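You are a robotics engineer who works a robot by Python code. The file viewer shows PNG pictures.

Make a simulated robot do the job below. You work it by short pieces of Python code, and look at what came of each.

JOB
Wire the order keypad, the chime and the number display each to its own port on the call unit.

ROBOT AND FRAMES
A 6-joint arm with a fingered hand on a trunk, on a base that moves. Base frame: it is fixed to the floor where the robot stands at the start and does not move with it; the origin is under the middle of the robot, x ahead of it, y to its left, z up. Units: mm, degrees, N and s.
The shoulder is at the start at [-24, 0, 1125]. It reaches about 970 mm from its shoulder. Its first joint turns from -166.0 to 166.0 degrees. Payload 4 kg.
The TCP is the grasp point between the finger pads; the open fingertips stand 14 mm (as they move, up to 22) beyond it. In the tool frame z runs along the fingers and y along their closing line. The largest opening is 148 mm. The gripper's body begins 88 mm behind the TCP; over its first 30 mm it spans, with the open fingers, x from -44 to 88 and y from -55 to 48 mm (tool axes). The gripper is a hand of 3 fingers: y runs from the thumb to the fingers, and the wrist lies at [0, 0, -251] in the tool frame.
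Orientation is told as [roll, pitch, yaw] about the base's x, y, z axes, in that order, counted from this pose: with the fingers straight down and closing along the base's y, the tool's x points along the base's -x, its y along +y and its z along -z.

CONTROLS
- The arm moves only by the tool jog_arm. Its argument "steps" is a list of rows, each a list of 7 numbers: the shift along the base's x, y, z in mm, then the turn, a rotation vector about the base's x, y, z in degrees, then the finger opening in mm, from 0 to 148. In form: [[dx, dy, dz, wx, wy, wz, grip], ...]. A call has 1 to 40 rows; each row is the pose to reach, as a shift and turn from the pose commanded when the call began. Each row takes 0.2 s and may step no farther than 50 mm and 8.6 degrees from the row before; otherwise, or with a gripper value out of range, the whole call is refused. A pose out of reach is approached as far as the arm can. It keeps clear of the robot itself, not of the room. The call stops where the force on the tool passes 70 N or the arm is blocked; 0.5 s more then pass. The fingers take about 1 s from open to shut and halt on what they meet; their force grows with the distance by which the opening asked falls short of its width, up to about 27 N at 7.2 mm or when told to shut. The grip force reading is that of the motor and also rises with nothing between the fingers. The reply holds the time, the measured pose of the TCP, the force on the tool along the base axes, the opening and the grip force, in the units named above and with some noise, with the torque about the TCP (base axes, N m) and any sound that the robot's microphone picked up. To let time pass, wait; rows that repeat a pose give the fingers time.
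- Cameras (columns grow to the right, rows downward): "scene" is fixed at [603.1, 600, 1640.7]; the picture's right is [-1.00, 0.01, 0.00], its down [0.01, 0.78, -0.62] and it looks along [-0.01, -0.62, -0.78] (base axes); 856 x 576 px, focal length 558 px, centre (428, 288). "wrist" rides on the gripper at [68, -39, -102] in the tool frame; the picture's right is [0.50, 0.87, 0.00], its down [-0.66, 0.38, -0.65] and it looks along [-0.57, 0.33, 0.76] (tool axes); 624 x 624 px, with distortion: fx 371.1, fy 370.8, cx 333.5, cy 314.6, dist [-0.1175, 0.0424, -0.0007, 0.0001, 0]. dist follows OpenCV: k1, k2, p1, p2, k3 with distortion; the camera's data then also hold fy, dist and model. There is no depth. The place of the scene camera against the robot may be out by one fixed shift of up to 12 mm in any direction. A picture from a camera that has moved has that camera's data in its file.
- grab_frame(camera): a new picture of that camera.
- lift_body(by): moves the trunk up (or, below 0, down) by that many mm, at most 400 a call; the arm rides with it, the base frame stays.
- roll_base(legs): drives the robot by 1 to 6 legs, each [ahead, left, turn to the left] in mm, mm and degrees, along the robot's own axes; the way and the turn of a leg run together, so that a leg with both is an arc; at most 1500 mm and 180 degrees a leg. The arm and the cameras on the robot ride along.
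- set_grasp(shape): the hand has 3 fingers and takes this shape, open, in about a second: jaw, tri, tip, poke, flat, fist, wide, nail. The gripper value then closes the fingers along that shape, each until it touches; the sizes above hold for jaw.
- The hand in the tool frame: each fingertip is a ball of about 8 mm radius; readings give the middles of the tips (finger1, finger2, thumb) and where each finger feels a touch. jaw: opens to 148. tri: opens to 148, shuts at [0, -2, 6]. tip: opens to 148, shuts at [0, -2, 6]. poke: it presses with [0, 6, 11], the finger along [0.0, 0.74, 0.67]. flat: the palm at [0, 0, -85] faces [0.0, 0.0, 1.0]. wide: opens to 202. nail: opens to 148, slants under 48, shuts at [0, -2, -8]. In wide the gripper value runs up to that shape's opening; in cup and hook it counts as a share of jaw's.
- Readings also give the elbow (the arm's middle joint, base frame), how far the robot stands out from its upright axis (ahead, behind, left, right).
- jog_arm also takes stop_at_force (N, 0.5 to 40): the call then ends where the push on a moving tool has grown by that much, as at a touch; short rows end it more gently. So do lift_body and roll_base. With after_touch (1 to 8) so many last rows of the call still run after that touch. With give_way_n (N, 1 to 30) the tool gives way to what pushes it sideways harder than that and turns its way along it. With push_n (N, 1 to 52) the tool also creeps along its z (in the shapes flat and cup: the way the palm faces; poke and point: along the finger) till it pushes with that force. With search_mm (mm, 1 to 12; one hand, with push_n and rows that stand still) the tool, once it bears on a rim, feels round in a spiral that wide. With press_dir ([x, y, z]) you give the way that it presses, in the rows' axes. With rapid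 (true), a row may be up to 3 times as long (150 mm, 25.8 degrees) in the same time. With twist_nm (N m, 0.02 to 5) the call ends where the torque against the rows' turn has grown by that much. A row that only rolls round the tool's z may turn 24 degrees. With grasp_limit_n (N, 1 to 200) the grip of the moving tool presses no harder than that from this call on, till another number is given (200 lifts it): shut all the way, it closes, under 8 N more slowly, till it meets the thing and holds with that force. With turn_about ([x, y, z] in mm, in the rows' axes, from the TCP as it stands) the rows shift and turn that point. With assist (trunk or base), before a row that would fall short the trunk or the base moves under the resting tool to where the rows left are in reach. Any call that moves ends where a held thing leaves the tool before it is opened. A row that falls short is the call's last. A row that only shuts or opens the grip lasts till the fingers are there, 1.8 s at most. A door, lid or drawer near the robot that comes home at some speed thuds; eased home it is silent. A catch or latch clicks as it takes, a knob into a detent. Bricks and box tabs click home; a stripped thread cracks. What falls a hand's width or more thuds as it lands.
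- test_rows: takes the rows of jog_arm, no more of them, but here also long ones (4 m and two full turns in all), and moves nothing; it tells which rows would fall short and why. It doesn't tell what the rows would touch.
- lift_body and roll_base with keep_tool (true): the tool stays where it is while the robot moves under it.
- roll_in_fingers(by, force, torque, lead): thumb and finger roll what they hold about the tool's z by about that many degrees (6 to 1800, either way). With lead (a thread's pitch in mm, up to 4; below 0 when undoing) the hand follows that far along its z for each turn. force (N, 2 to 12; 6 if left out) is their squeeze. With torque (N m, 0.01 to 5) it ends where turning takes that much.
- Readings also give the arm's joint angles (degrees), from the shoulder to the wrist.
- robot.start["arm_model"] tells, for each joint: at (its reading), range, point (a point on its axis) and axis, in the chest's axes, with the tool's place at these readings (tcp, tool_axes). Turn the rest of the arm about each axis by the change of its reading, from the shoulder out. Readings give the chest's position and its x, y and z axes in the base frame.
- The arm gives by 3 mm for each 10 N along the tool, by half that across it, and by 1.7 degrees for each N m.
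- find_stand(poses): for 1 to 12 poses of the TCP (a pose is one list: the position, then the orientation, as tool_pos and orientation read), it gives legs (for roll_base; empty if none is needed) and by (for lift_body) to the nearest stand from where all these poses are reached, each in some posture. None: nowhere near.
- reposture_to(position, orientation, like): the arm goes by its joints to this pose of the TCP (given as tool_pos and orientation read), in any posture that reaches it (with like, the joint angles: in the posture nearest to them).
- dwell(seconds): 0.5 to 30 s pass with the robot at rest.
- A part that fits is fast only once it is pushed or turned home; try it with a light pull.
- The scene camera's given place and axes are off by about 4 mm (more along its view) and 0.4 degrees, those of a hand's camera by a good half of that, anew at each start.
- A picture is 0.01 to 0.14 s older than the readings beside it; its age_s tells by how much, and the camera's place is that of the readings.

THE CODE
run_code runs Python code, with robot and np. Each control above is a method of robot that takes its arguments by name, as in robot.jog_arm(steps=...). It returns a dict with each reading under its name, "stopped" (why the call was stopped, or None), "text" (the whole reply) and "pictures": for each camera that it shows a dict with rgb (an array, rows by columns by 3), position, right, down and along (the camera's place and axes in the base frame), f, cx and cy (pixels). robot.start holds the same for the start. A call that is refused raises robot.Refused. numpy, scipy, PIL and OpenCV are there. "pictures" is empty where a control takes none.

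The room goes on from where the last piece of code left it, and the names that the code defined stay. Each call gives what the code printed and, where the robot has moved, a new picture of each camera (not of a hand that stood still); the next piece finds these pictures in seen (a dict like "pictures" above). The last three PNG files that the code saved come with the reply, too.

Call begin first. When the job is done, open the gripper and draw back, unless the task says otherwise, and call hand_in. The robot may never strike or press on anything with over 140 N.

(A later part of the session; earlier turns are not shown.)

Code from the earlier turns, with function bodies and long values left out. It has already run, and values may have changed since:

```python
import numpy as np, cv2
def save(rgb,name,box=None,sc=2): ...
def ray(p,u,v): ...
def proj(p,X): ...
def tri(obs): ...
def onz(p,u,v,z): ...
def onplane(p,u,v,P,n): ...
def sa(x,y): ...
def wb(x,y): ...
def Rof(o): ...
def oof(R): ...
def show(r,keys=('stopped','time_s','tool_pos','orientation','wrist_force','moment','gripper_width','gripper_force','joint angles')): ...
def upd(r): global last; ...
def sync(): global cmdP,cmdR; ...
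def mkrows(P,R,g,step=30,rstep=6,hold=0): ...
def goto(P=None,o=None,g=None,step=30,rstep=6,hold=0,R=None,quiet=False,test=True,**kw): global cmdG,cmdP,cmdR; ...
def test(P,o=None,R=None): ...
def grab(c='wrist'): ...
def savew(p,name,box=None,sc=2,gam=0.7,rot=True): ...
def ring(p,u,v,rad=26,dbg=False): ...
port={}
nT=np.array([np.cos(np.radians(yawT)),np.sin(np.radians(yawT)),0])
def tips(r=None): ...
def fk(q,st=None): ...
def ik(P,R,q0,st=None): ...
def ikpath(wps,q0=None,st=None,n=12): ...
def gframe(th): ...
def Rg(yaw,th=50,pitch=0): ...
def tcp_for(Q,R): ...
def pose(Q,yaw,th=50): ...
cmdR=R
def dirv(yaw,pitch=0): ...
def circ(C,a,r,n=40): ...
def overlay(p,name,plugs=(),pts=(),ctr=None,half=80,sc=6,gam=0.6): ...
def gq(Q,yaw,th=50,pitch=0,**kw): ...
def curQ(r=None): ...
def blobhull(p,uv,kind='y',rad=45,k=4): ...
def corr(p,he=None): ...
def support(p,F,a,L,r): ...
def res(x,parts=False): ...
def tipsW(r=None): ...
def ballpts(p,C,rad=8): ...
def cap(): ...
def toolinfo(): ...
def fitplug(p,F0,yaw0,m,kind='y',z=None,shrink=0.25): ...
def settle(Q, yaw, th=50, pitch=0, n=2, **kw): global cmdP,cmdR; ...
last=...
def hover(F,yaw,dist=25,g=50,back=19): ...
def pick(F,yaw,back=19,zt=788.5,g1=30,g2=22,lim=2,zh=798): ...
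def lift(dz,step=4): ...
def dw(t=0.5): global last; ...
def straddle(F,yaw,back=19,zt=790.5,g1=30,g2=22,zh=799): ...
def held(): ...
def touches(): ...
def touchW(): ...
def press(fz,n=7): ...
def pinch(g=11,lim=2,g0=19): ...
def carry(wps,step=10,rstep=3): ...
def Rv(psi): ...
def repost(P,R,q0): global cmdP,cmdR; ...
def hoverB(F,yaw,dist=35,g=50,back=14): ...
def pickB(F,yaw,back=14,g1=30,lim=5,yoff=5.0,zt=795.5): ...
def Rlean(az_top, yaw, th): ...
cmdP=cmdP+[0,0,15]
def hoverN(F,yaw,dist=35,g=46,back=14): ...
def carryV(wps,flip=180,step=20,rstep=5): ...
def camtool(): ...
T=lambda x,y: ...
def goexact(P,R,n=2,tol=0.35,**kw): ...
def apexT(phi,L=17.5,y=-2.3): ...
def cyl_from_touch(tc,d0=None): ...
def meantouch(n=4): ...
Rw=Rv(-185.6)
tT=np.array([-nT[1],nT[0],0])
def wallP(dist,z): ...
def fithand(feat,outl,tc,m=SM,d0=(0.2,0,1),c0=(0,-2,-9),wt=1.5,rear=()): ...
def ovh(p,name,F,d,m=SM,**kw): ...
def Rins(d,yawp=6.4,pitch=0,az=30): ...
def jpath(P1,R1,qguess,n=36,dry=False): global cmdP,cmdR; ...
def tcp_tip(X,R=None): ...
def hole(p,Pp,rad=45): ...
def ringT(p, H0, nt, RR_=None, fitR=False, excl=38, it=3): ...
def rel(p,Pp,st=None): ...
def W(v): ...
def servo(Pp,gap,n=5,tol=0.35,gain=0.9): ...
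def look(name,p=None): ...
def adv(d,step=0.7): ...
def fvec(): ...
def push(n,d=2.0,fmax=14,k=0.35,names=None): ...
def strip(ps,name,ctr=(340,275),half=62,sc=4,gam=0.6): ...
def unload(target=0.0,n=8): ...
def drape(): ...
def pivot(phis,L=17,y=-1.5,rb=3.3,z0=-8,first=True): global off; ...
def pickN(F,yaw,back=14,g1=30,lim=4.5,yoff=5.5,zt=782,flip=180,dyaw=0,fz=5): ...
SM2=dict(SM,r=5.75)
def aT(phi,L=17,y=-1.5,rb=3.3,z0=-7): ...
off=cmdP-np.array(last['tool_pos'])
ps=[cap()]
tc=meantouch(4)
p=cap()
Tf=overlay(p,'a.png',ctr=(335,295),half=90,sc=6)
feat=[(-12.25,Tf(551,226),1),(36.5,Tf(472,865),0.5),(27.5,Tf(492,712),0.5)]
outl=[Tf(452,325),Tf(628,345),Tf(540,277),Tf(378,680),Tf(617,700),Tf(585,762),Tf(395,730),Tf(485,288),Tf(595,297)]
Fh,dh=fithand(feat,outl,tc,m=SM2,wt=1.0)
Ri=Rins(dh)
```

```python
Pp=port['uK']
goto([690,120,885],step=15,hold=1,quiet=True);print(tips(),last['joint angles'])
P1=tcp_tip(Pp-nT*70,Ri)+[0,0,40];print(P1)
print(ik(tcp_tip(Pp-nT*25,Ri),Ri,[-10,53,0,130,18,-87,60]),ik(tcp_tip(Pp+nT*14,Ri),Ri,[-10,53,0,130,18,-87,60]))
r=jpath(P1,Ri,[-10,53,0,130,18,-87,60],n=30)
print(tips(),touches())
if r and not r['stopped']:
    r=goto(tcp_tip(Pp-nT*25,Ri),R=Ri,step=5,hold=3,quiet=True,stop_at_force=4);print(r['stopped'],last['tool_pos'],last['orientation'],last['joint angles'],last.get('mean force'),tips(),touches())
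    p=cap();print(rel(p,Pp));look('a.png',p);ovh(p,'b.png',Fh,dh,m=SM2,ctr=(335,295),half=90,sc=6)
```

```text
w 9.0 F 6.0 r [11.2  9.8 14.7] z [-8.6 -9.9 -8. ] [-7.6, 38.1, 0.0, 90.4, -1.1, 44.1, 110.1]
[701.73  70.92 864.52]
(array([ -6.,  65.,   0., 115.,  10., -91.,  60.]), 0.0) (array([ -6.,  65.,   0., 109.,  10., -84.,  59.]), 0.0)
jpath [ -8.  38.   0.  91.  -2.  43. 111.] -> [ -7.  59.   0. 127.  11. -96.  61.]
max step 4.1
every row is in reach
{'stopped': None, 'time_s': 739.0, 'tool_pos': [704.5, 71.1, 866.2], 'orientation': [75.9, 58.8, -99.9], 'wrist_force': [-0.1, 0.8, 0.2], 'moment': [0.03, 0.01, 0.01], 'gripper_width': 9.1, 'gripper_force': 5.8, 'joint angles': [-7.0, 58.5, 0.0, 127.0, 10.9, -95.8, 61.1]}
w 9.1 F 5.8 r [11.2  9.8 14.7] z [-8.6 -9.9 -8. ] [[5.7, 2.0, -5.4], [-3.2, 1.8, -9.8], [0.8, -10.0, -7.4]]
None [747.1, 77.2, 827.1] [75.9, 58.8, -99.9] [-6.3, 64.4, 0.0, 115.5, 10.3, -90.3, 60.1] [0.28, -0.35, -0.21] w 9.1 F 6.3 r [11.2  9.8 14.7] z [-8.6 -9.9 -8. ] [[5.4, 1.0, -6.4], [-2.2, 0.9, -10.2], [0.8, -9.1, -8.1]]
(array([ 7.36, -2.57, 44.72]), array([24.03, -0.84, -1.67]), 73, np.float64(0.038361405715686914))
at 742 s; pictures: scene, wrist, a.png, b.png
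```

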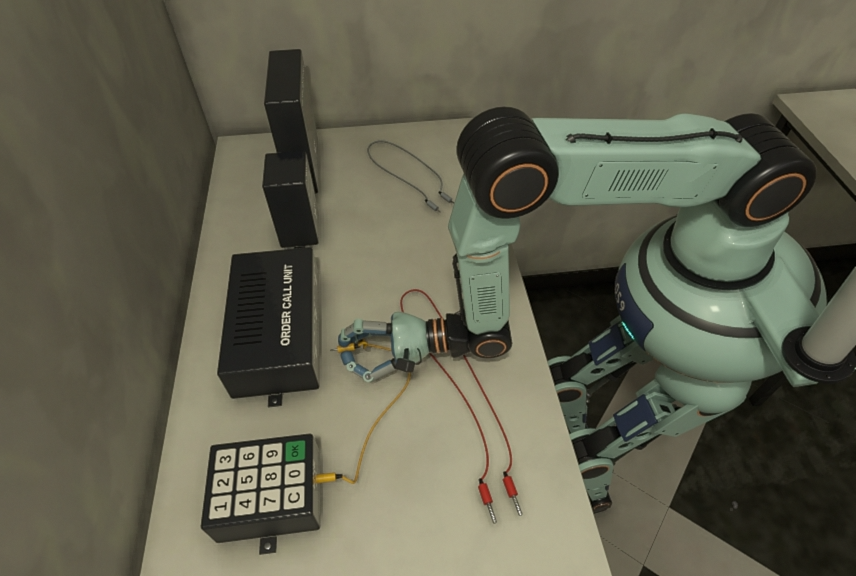

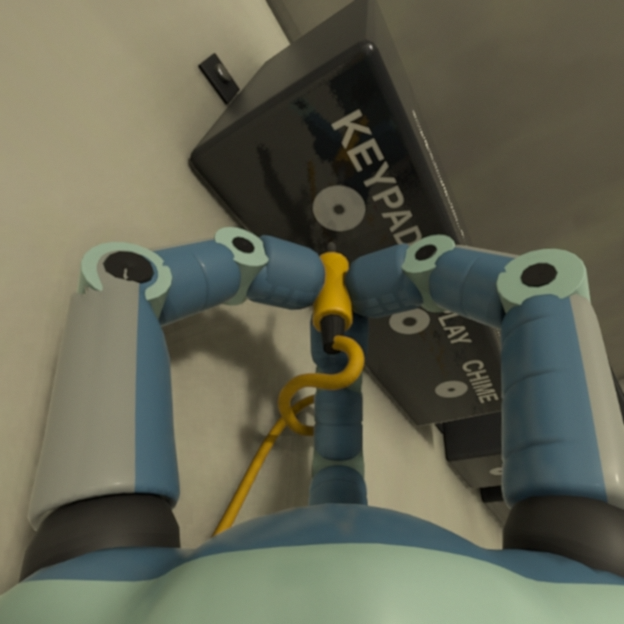

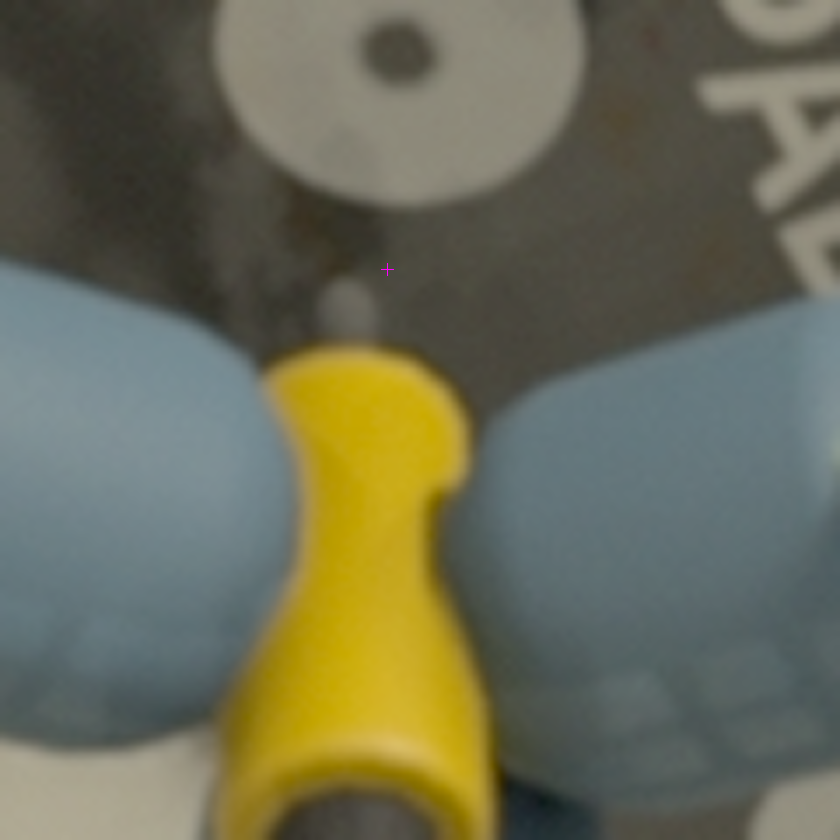

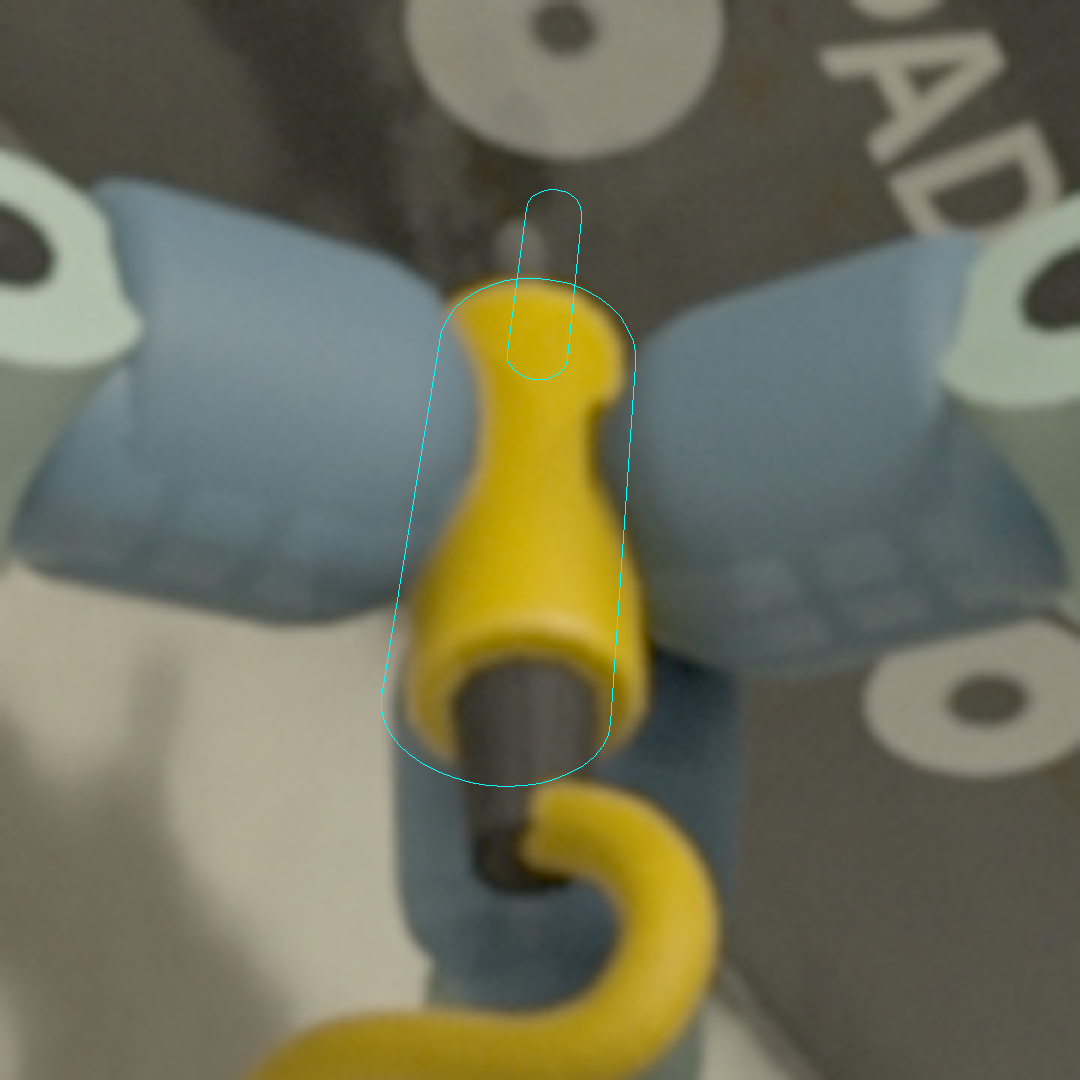

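```python
goto(hold=5,quiet=True,grasp_limit_n=10);dw(1);print(tips(),touches())
tc=meantouch(4);print(tc,tips());p=cap()
Tf=overlay(p,'a.png',ctr=(335,295),half=90,sc=6,gam=0.5)
```

```text
w 8.0 F 10.0 r [10.5  9.  13. ] z [-9.2 -9.7 -8.7] [[5.4, 2.4, -5.3], [-3.0, 0.8, -7.5], [1.0, -8.8, -7.0]]
[[ 4.97  1.9  -5.1 ]
 [-2.95  0.97 -7.9 ]
 [ 0.7  -9.15 -7.08]] w 8.0 F 9.8 r [10.5  9.  13. ] z [-9.2 -9.7 -8.7]
at 747 s; pictures: scene, wrist, a.png
```

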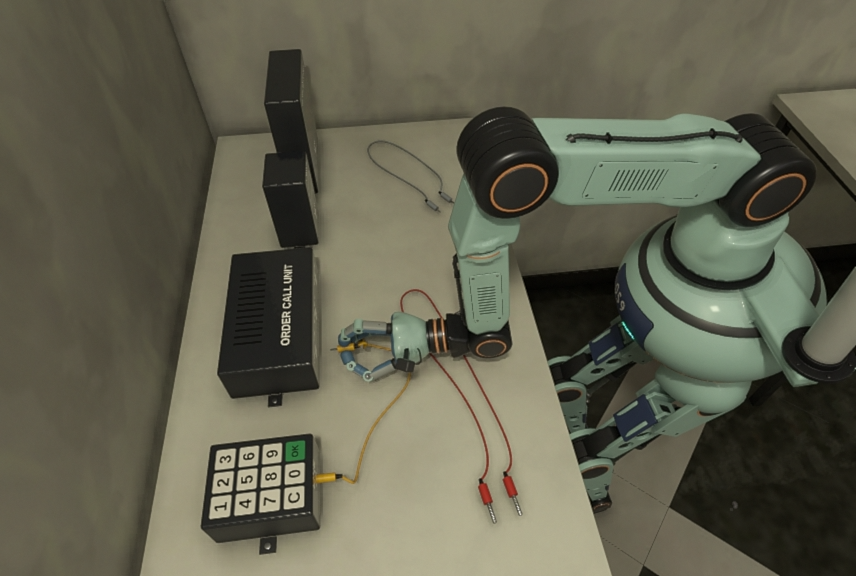

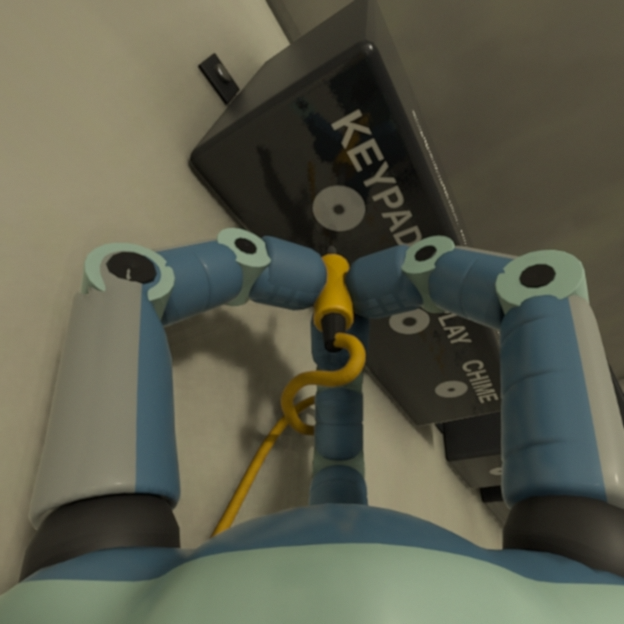

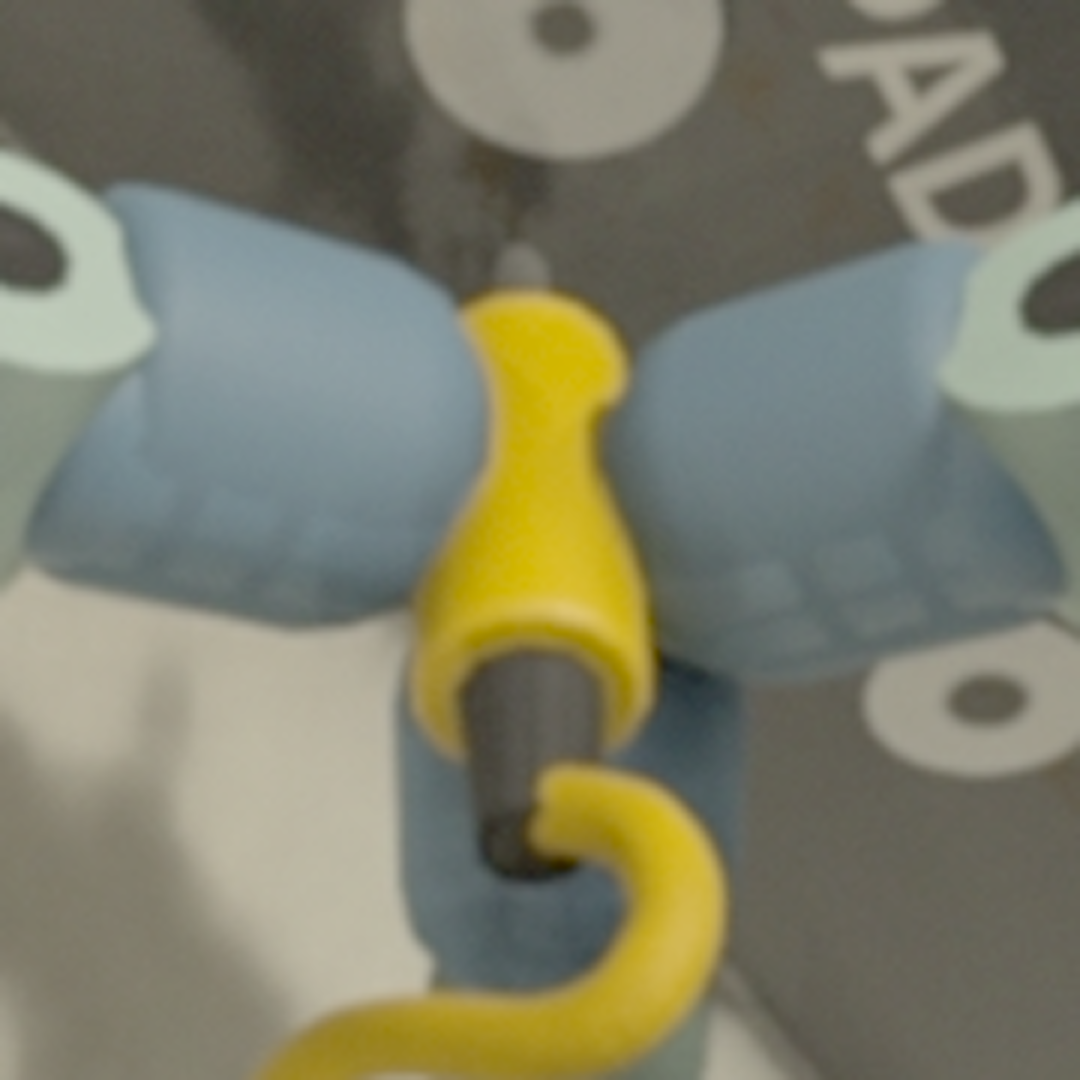

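```python
feat=[(-12.25,Tf(523,268),1),(36.5,Tf(531,842),0.5),(27.5,Tf(533,695),0.5)];outl=[Tf(465,315),Tf(628,370),Tf(535,290),Tf(413,680),Tf(655,680),Tf(618,750),Tf(445,750),Tf(595,312)]
Fh,dh=fithand(feat,outl,tc,m=SM2,wt=1.0)
fithand(feat,outl,tc,m=SM2,wt=0.01)
ovh(p,'b.png',Fh,dh,m=SM2,ctr=(335,295),half=90,sc=6)
tipT=Fh+14*dh;dw_=cmdR@dh;print('plug dir in port frame',dw_@nT,dw_@tT,dw_[2]);print(Rins(dh).round(2))
```

```text
F [ 2.71 -2.54  5.97] tip [ 2.77 -2.85 19.97] d [ 0.01 -0.02  1.  ] tilt 1.3 az -78 res [ 0.35 -0.42  0.36 -1.02 -0.01  0.16 -0.55  0.33  0.44  0.4   0.84 -0.41 -0.31  0.33 -0.97  0.69  1.43]
stations [11.2, 14.0, 12.9]
F [ 3.24 -2.79  5.03] tip [ 3.16 -3.02 19.02] d [-0.01 -0.02  1.  ] tilt 1.0 az -110 res [ 0.46 -0.14  0.41 -1.13  0.04  0.05 -0.62  0.12  0.29  0.26  0.48 -0.58 -0.36  0.15 -0.01  0.01  0.01]
stations [10.2, 13.0, 12.0]
plug dir in port frame 0.9903363274561106 -0.0486878880469933 -0.12985933958813595
[[-0.05  0.07  1.  ]
 [ 0.5  -0.86  0.09]
 [ 0.87  0.5   0.01]]
at 747 s; pictures: b.png
```

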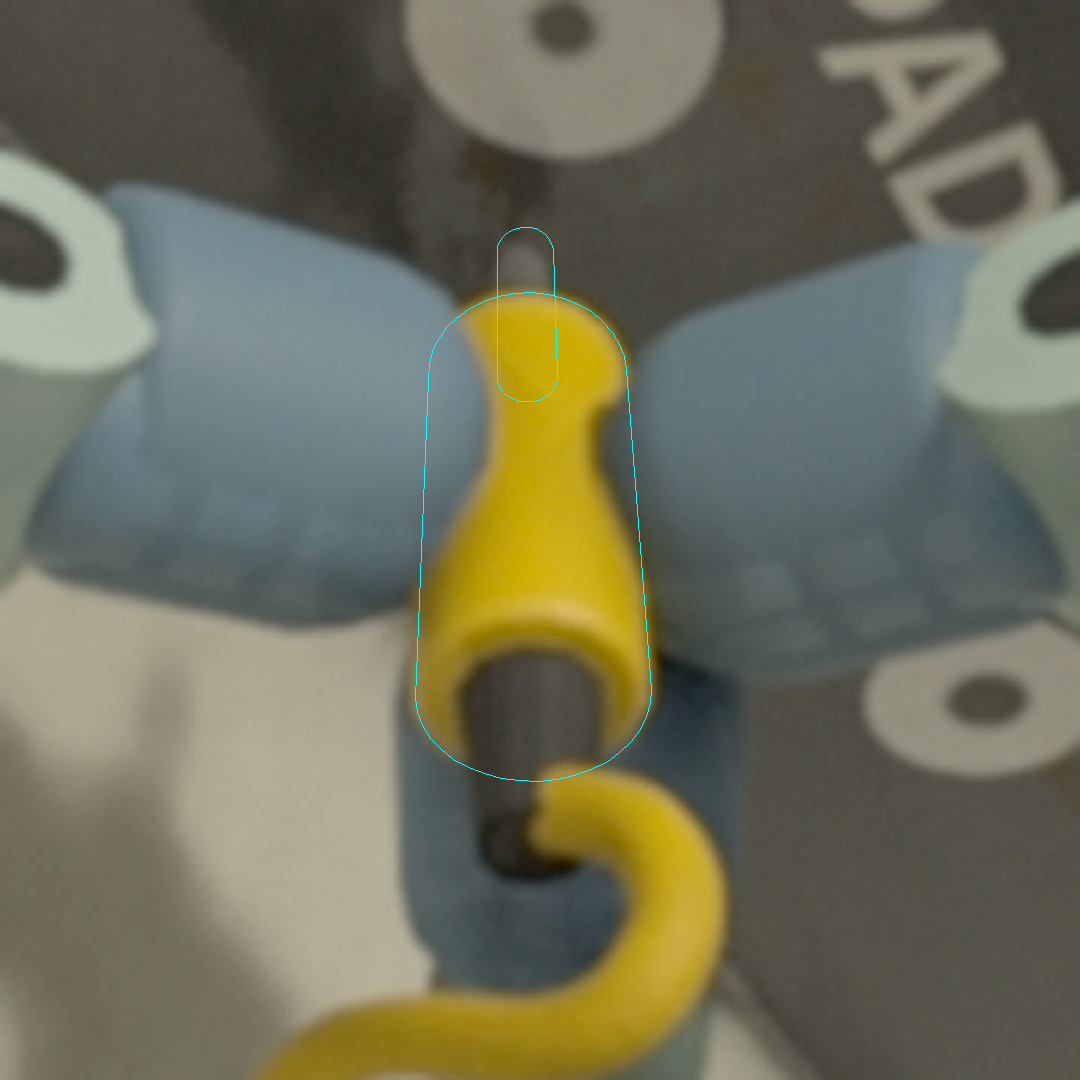

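```python
tipT=np.array([2.85,-2.9,19.7]);Ri=Rins(dh,pitch=-5);print(Ri.round(2),Ri@dh)
r=goto(tcp_tip(Pp-nT*9,Ri)+[0,0,0],R=Ri,step=3,rstep=1,hold=3,quiet=True,stop_at_force=4);print(r['stopped'],last.get('mean force'),tips())
p,H,v=servo(Pp,3);look('a.png',p);ovh(p,'b.png',Fh,dh,m=SM2,ctr=(335,295),half=90,sc=6)
```

```text
[[ 0.02  0.12  0.99]
 [ 0.51 -0.86  0.09]
 [ 0.86  0.5  -0.08]] [ 0.99  0.11 -0.09]
None [0.4, 0.09, -0.01] w 7.9 F 10.1 r [10.5  9.  13. ] z [-9.2 -9.7 -8.7]
rel [ 7.49  0.39 -1.32] 66 0.025 [0.4, 0.09, -0.01]
rel [ 3.83 -0.29  0.  ] 63 0.041 [-0.14, 0.19, -0.37]
at 750 s; pictures: scene, wrist, a.png, b.png
```

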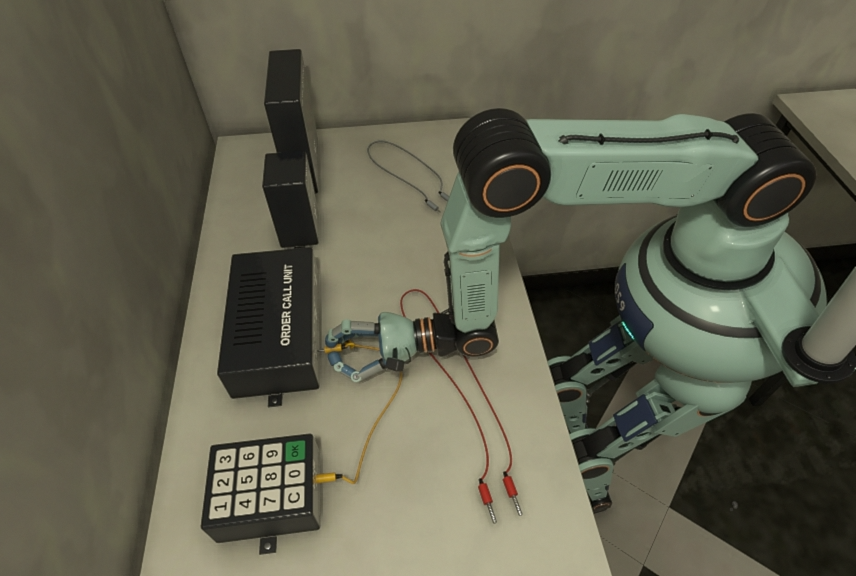

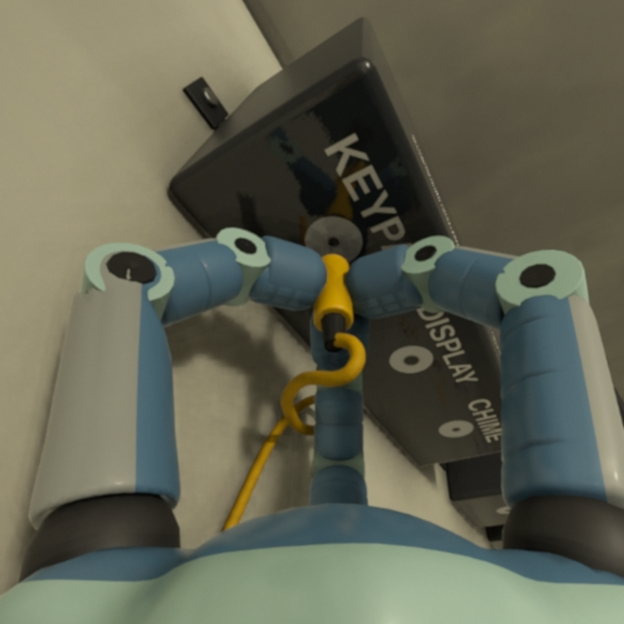

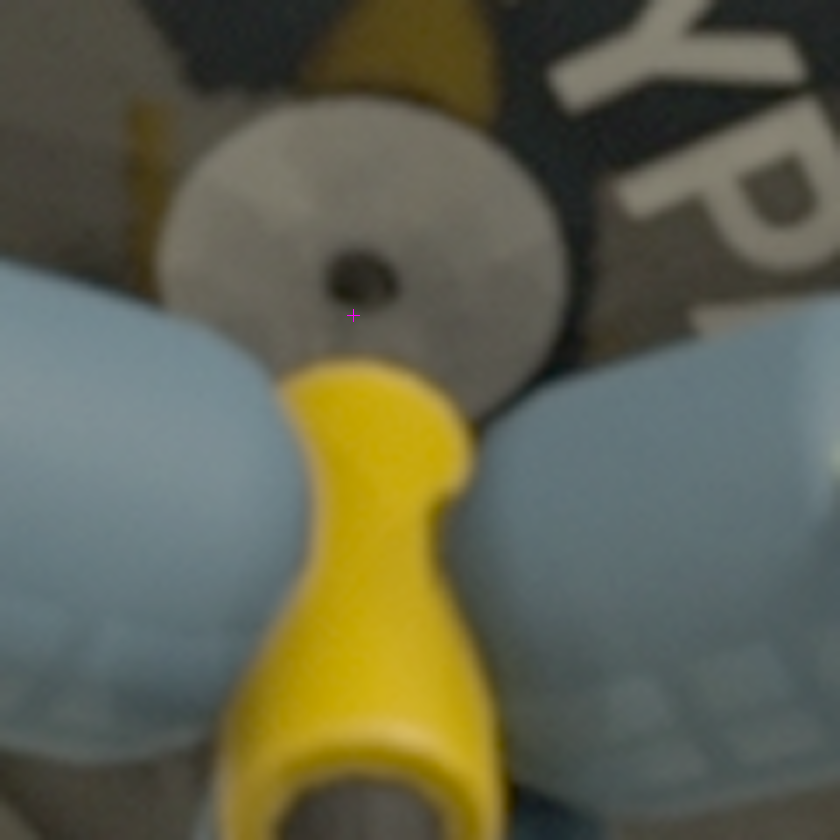

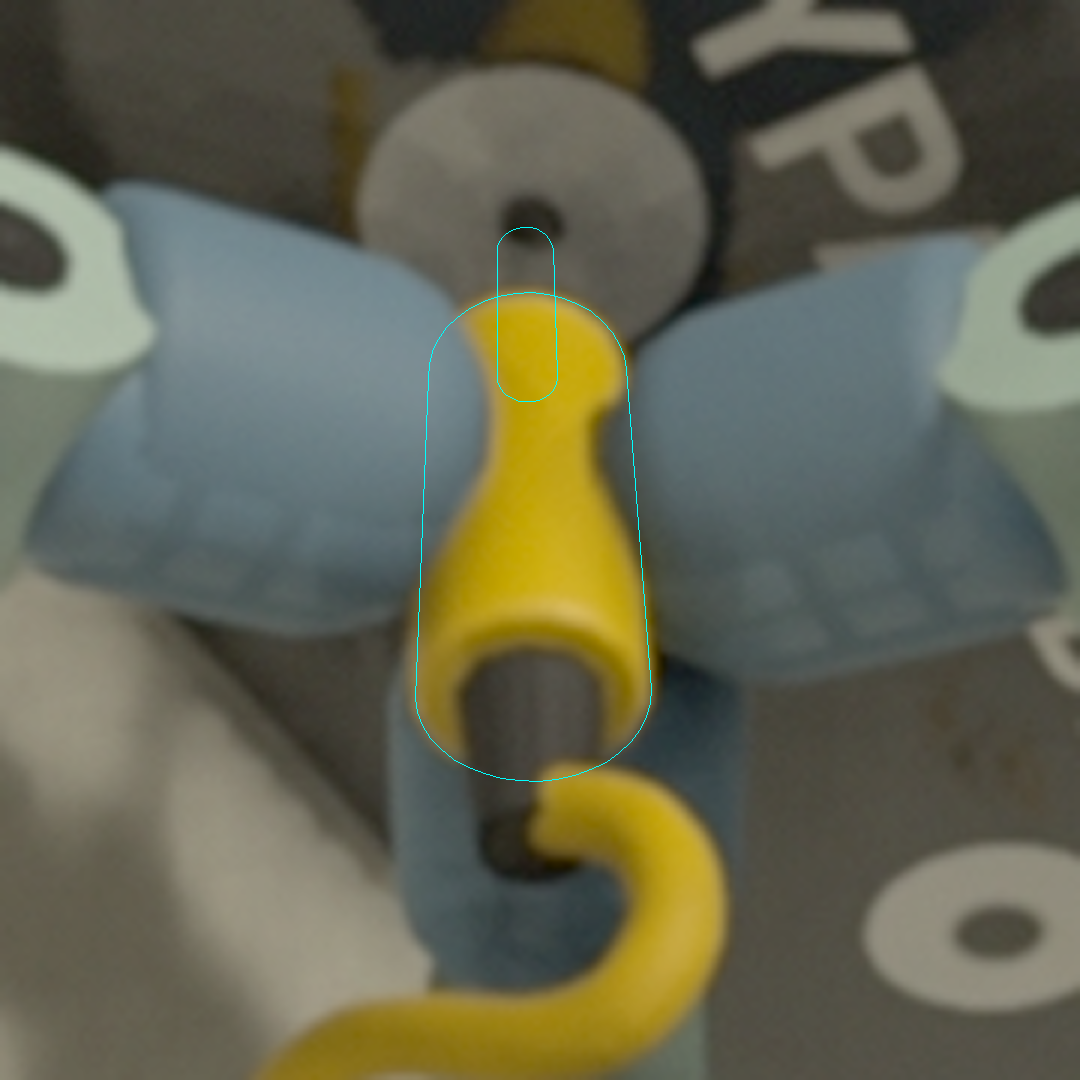

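```python
goto(cmdP+W([0,-0.25,0]),hold=1,quiet=True)
ps=[adv(3.5)]
if -fvec()[0]<4: ps.append(adv(2))
if -fvec()[0]<4: ps.append(adv(1.5))
strip(ps,'a.png',ctr=(335,270),half=50,sc=5)
```

```text
adv 3.5 rel [-0.86 -0.93 -0.57] 49 F [-1.11  0.55  1.88] w 7.9 F 10.3 r [10.5  9.  13. ] z [-9.2 -9.7 -8.7] None []
adv 2 rel [-1.09 -0.29 -0.68] 51 F [-1.41  1.54  0.94] w 8.0 F 10.0 r [10.5  9.  13. ] z [-9.2 -9.7 -8.7] None []
adv 1.5 rel [-1.41 -0.89 -0.89] 49 F [-3.53  1.22  1.5 ] w 8.0 F 9.7 r [10.5  9.  13. ] z [-9.2 -9.7 -8.7] None []
at 755 s; pictures: scene, wrist, a.png
```

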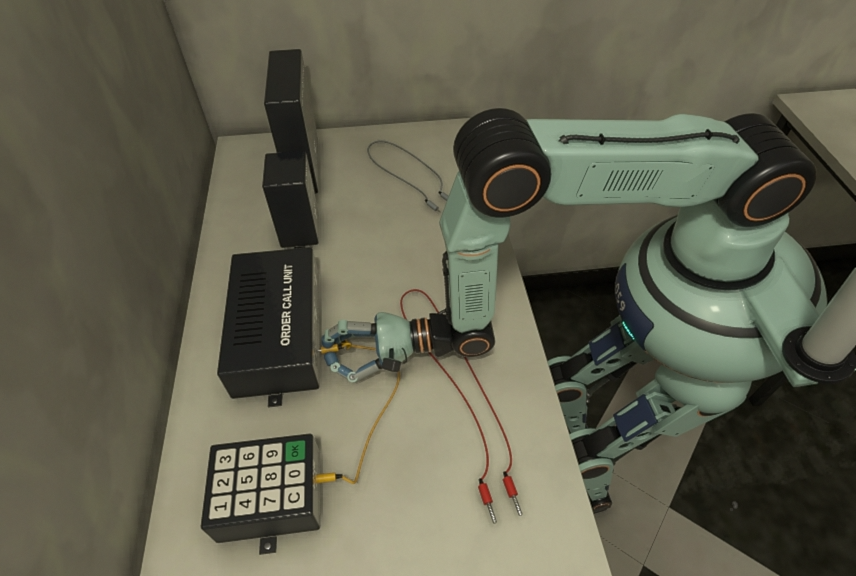

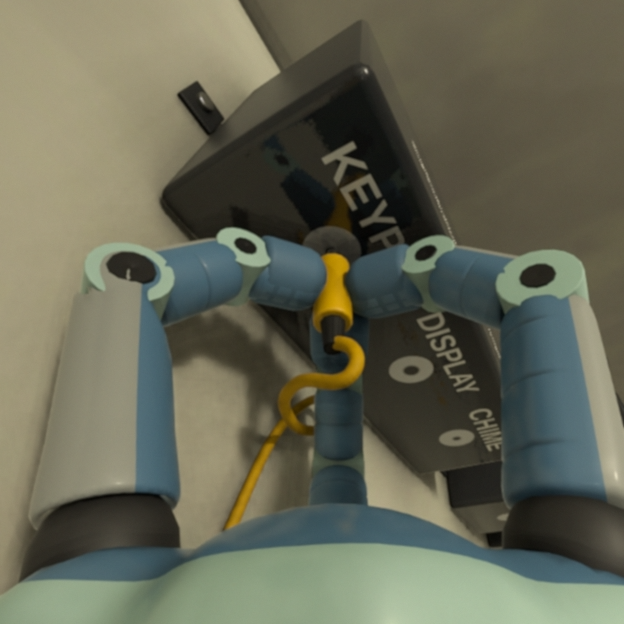

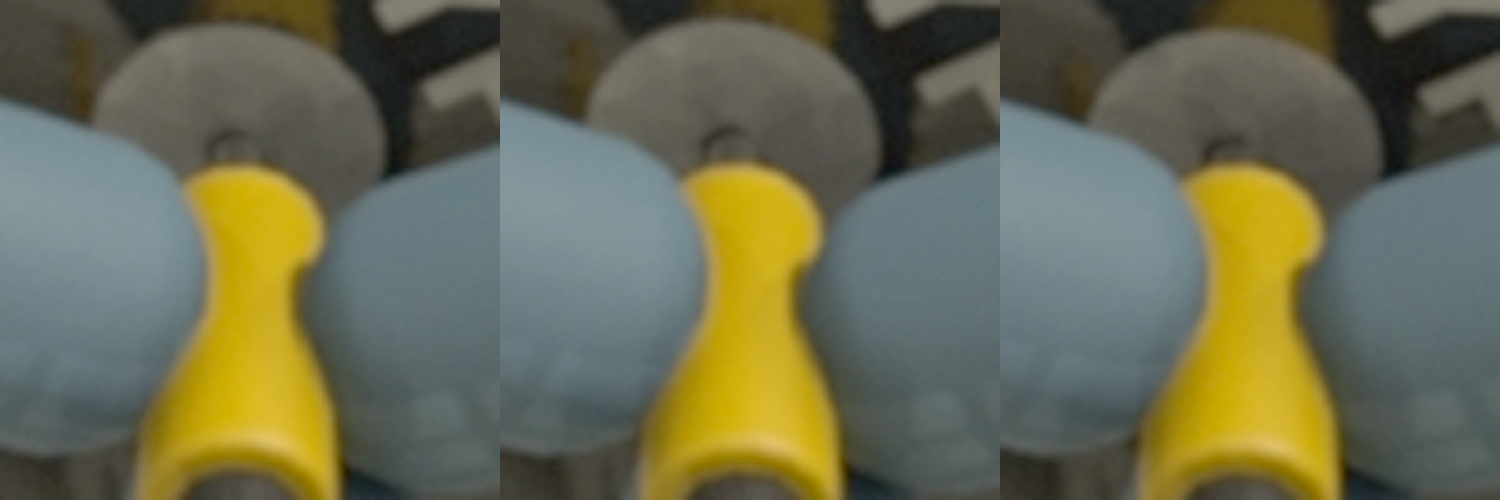

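```python
dw(1);print(last['text'])
ps=[]
for i in range(3):
    f=fvec();goto(cmdP+W([0,*np.clip(0.45*f[1:],-0.8,0.8)]),hold=4,quiet=True);p=cap();ps.append(p);print(rel(p,Pp)[1],fvec(),last['moment'],last['tool_pos'])
strip(ps,'a.png',ctr=(335,270),half=50,sc=5)
```

```text
time_s: 755.7
tool_pos: [774.7, 79.5, 826.2]
orientation: [80.6, 59.6, -93.0]
wrist_force: [-4.0, 0.7, 1.7]
mean force: [-3.49, 0.74, 1.79]
moment: [0.0, -0.05, 0.02]
gripper_width: 8.0
gripper_force: 10.3
shape: nail
fingertips: [[7.7, 7.1, -9.2], [-7.5, 5.0, -9.7], [-0.1, -13.0, -8.7]]
touch: [[6.5, 0.8, -2.9], [-2.8, 0.3, -8.6], [0.7, -9.4, -6.1]]
joint angles: [-4.2, 66.1, 0.0, 110.1, 5.3, -88.9, 59.6]
elbow: [512.5, 51.5, 1194.8]
trunk travel left (down, up): [-275.0, 42.0]
robot x, y, heading: [172.1, -10.6, 6.2]
stands out: [612.0, 278.0, 348.0, 260.0]
chest position: [116.7, -17.6, 1129.8]
chest axes: [[0.9856, 0.1058, -0.1318], [-0.1067, 0.9943, -0.0001], [0.131, 0.0142, 0.9913]]
[-1.42 -0.97 -1.13] [-2.37  1.12  0.49] [-0.01, 0.01, 0.05] [774.7, 79.6, 826.5]
[-1.41 -1.04 -1.27] [-2.21  1.3   0.13] [-0.03, -0.03, 0.03] [774.7, 79.7, 826.6]
[-1.61 -1.42 -1.32] [-3.13  0.03  0.27] [-0.04, -0.02, 0.03] [774.3, 79.6, 827.0]
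at 759 s; pictures: scene, wrist, a.png
```

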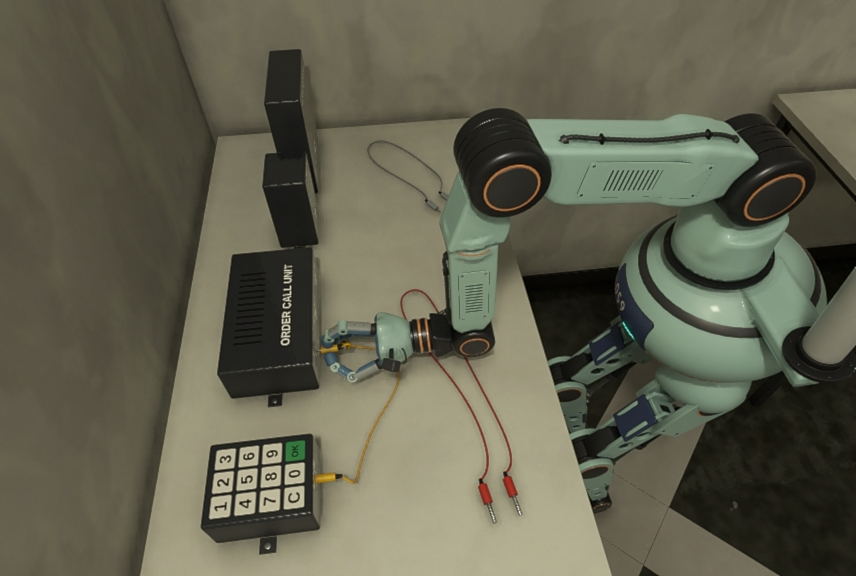

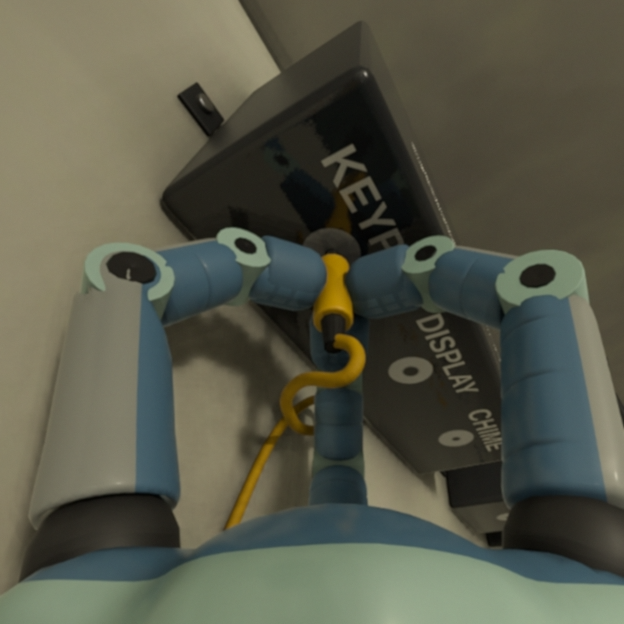

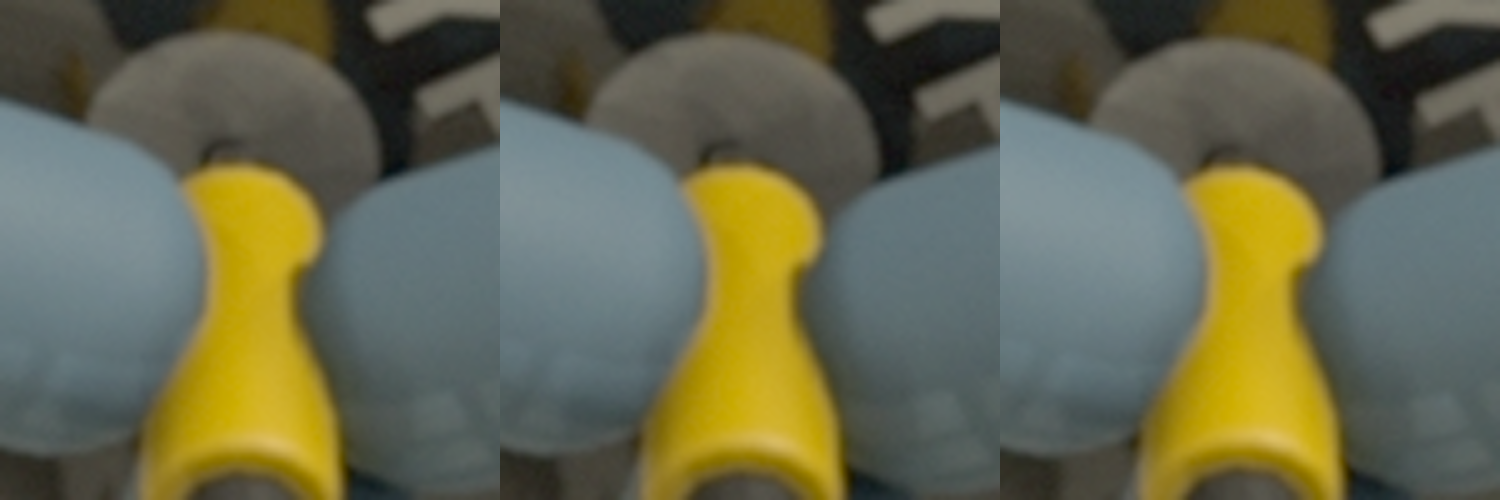

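```python
goto(cmdP+W([0,0,-0.8]),hold=1,quiet=True)
ps=push(4,d=1.8,fmax=9)
strip(ps,'a.png',ctr=(335,285),half=65,sc=4);print(touches())
```

```text
Traceback (most recent call last):
  File "code100", line 2, in <module>
    ps=push(4,d=1.8,fmax=9)
  File "code56", line 7, in push
    f=fvec();lat=np.clip(k*f[1:],-0.7,0.7)
  File "code56", line 3, in fvec
    f=np.array(last['mean force']);return np.array([f@nT,f@tT,f[2]])
               ~~~~^^^^^^^^^^^^^^
KeyError: 'mean force'
at 760 s; pictures: scene, wrist
```

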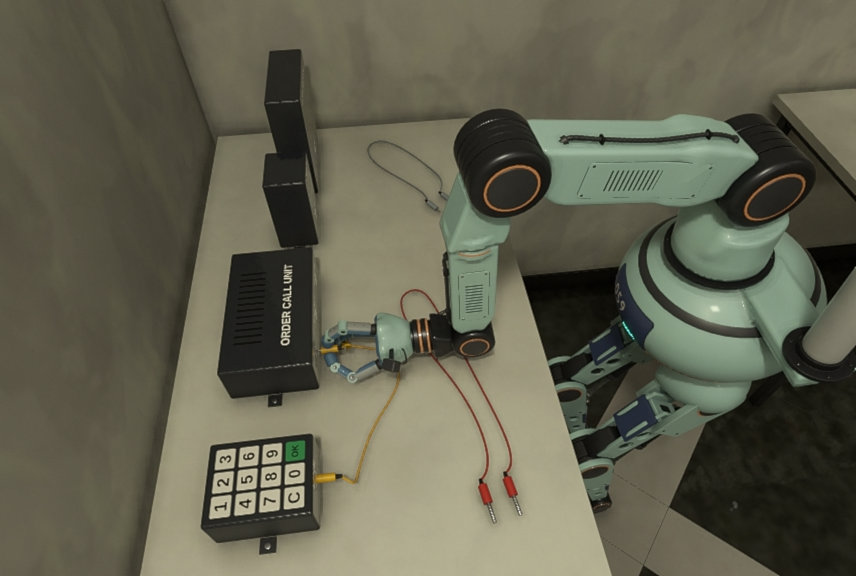

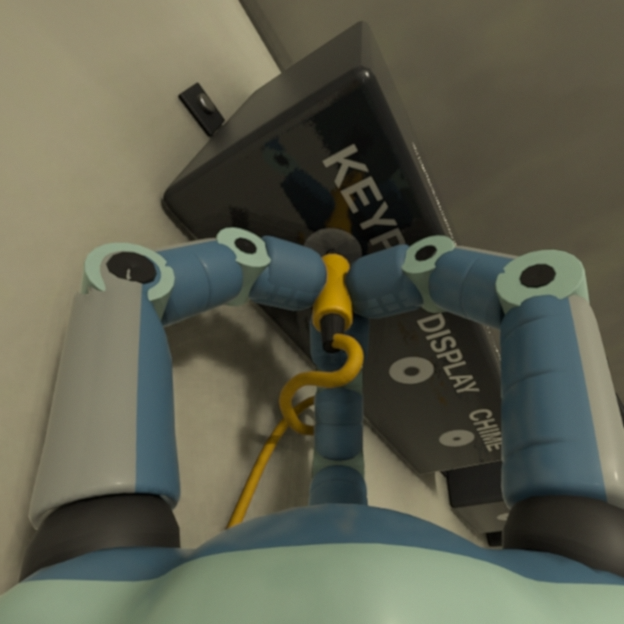

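```python
def fvec():
    if 'mean force' not in last: dw(0.5)
    f=np.array(last['mean force']);return np.array([f@nT,f@tT,f[2]])
print(fvec())
ps=push(4,d=1.8,fmax=9)
strip(ps,'a.png',ctr=(335,285),half=65,sc=4);print(touches())
```

```text
[-3.02 -0.61  0.87]
push rel [-2.79 -1.79 -1.23] F [-5.55 -0.22  0.4 ] pos -15.6 w 8.4 F 10.4 r [10.5  8.6 13. ] z [ -9.2 -10.2  -8.7] None []
push rel [-4.64 -1.36 -1.07] F [-5.31  1.6  -0.17] pos -15.4 w 8.5 F 9.6 r [10.5  8.6 13. ] z [ -9.2 -10.2  -8.7] None []
push rel [-5.24 -1.48 -0.77] F [-6.12  0.11 -0.18] pos -15.1 w 8.5 F 10.2 r [10.5  8.6 13. ] z [ -9.2 -10.2  -8.7] None []
push rel [-6.34 -1.24 -0.39] F [-8.86 -0.21  0.55] pos -15.1 w 8.6 F 9.5 r [10.5  8.6 13. ] z [ -9.2 -10.2  -8.7] None []
[[6.2, 0.4, -4.3], [-4.2, 1.3, -6.7], [0.6, -9.3, -6.8]]
at 765 s; pictures: scene, wrist, a.png
```

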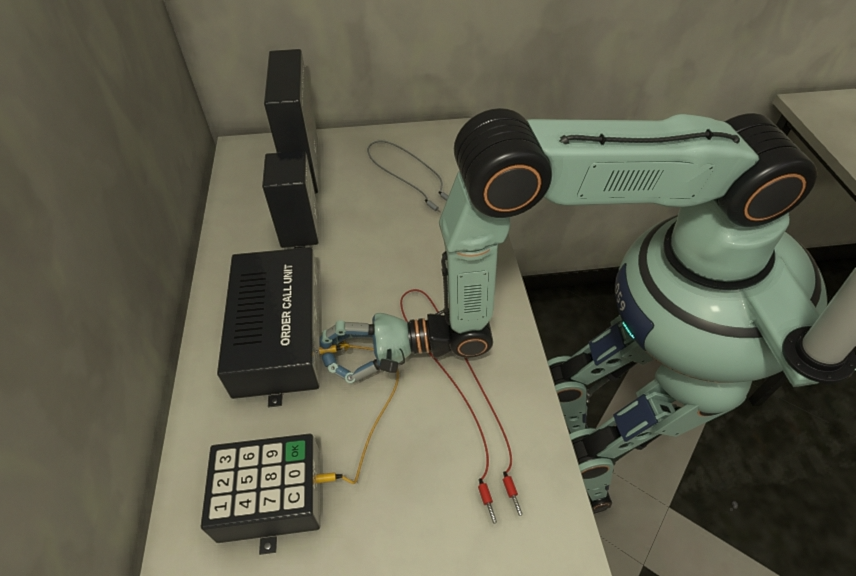

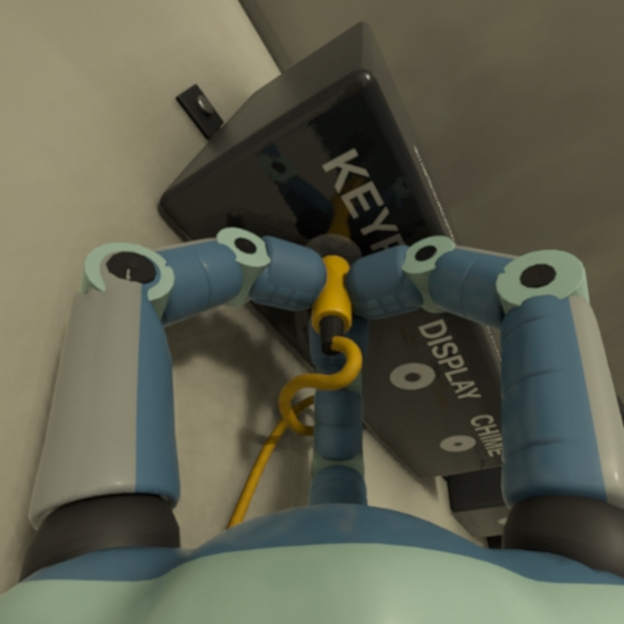

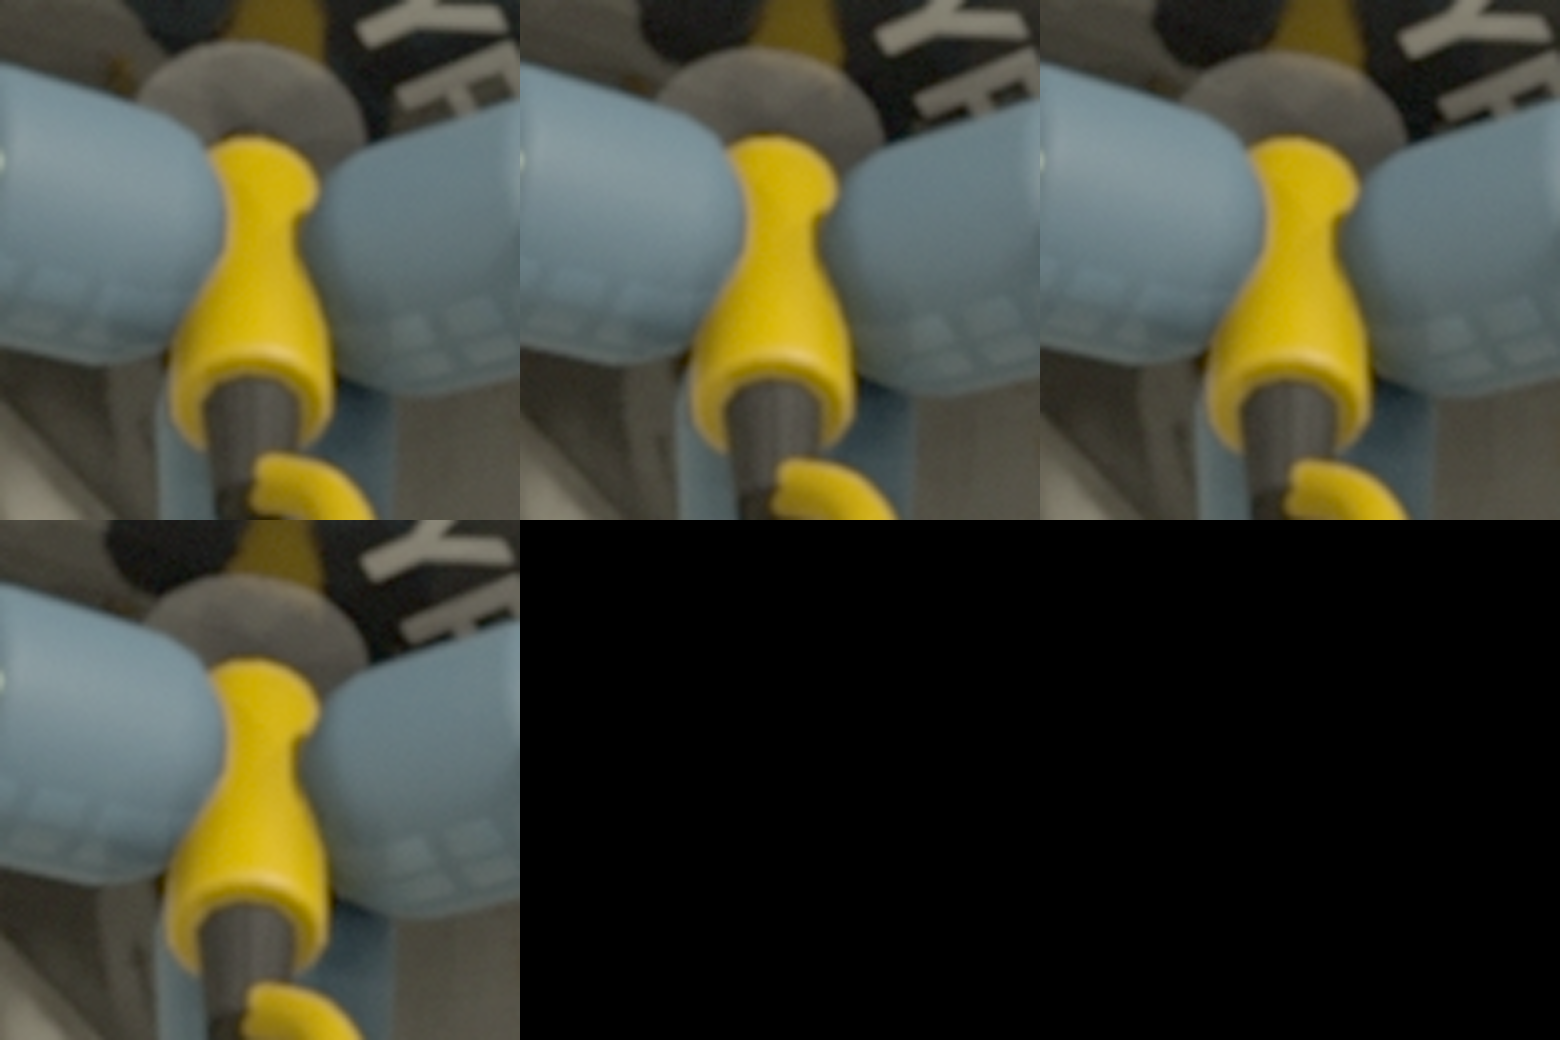

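```python
goto(hold=5,quiet=True,grasp_limit_n=20);print(fvec(),tips(),touches())
ps=push(6,d=1.6,fmax=17)
strip(ps,'a.png',ctr=(335,285),half=65,sc=4);print(touches())
```

```text
[-8.92 -0.49  0.65] w 8.4 F 20.6 r [10.5  8.6 13. ] z [ -9.2 -10.2  -8.7] [[6.4, 1.1, -3.6], [-3.8, 0.7, -4.9], [1.1, -8.9, -5.8]]
push rel [-7.16 -1.13 -0.21] F [-11.02  -0.17   1.56] pos -14.0 w 8.4 F 19.8 r [10.5  8.6 13. ] z [ -9.2 -10.2  -8.7] None []
push rel [-8.86 -0.98  0.08] F [-13.63   0.12   0.72] pos -11.7 w 8.8 F 20.1 r [10.5  8.6 13. ] z [ -9.2 -10.2  -8.7] None []
push rel [-8.03 -1.58 -0.33] F [-15.1    0.07  -0.96] pos -11.5 w 8.5 F 20.8 r [10.5  8.6 13. ] z [ -9.2 -10.2  -8.7] None []
push rel [-18.47   1.99   2.02] F [-13.95   0.58  -1.46] pos -8.3 w 8.9 F 19.8 r [10.5  8.6 13. ] z [ -9.2 -10.2  -8.7] None []
push rel [-18.38   1.67   1.9 ] F [-12.67  -0.01  -1.6 ] pos -7.9 w 8.9 F 19.8 r [10.5  8.6 13. ] z [ -9.2 -10.2  -8.7] None []
push rel [-18.27   1.34   1.97] F [-16.08  -1.76   1.32] pos -7.5 w 8.9 F 20.2 r [10.5  8.6 13. ] z [ -9.2 -10.2  -8.7] None []
[[6.0, 0.6, -3.0], [-4.2, 0.7, -5.3], [0.9, -8.7, -4.9]]
at 774 s; pictures: scene, wrist, a.png
```

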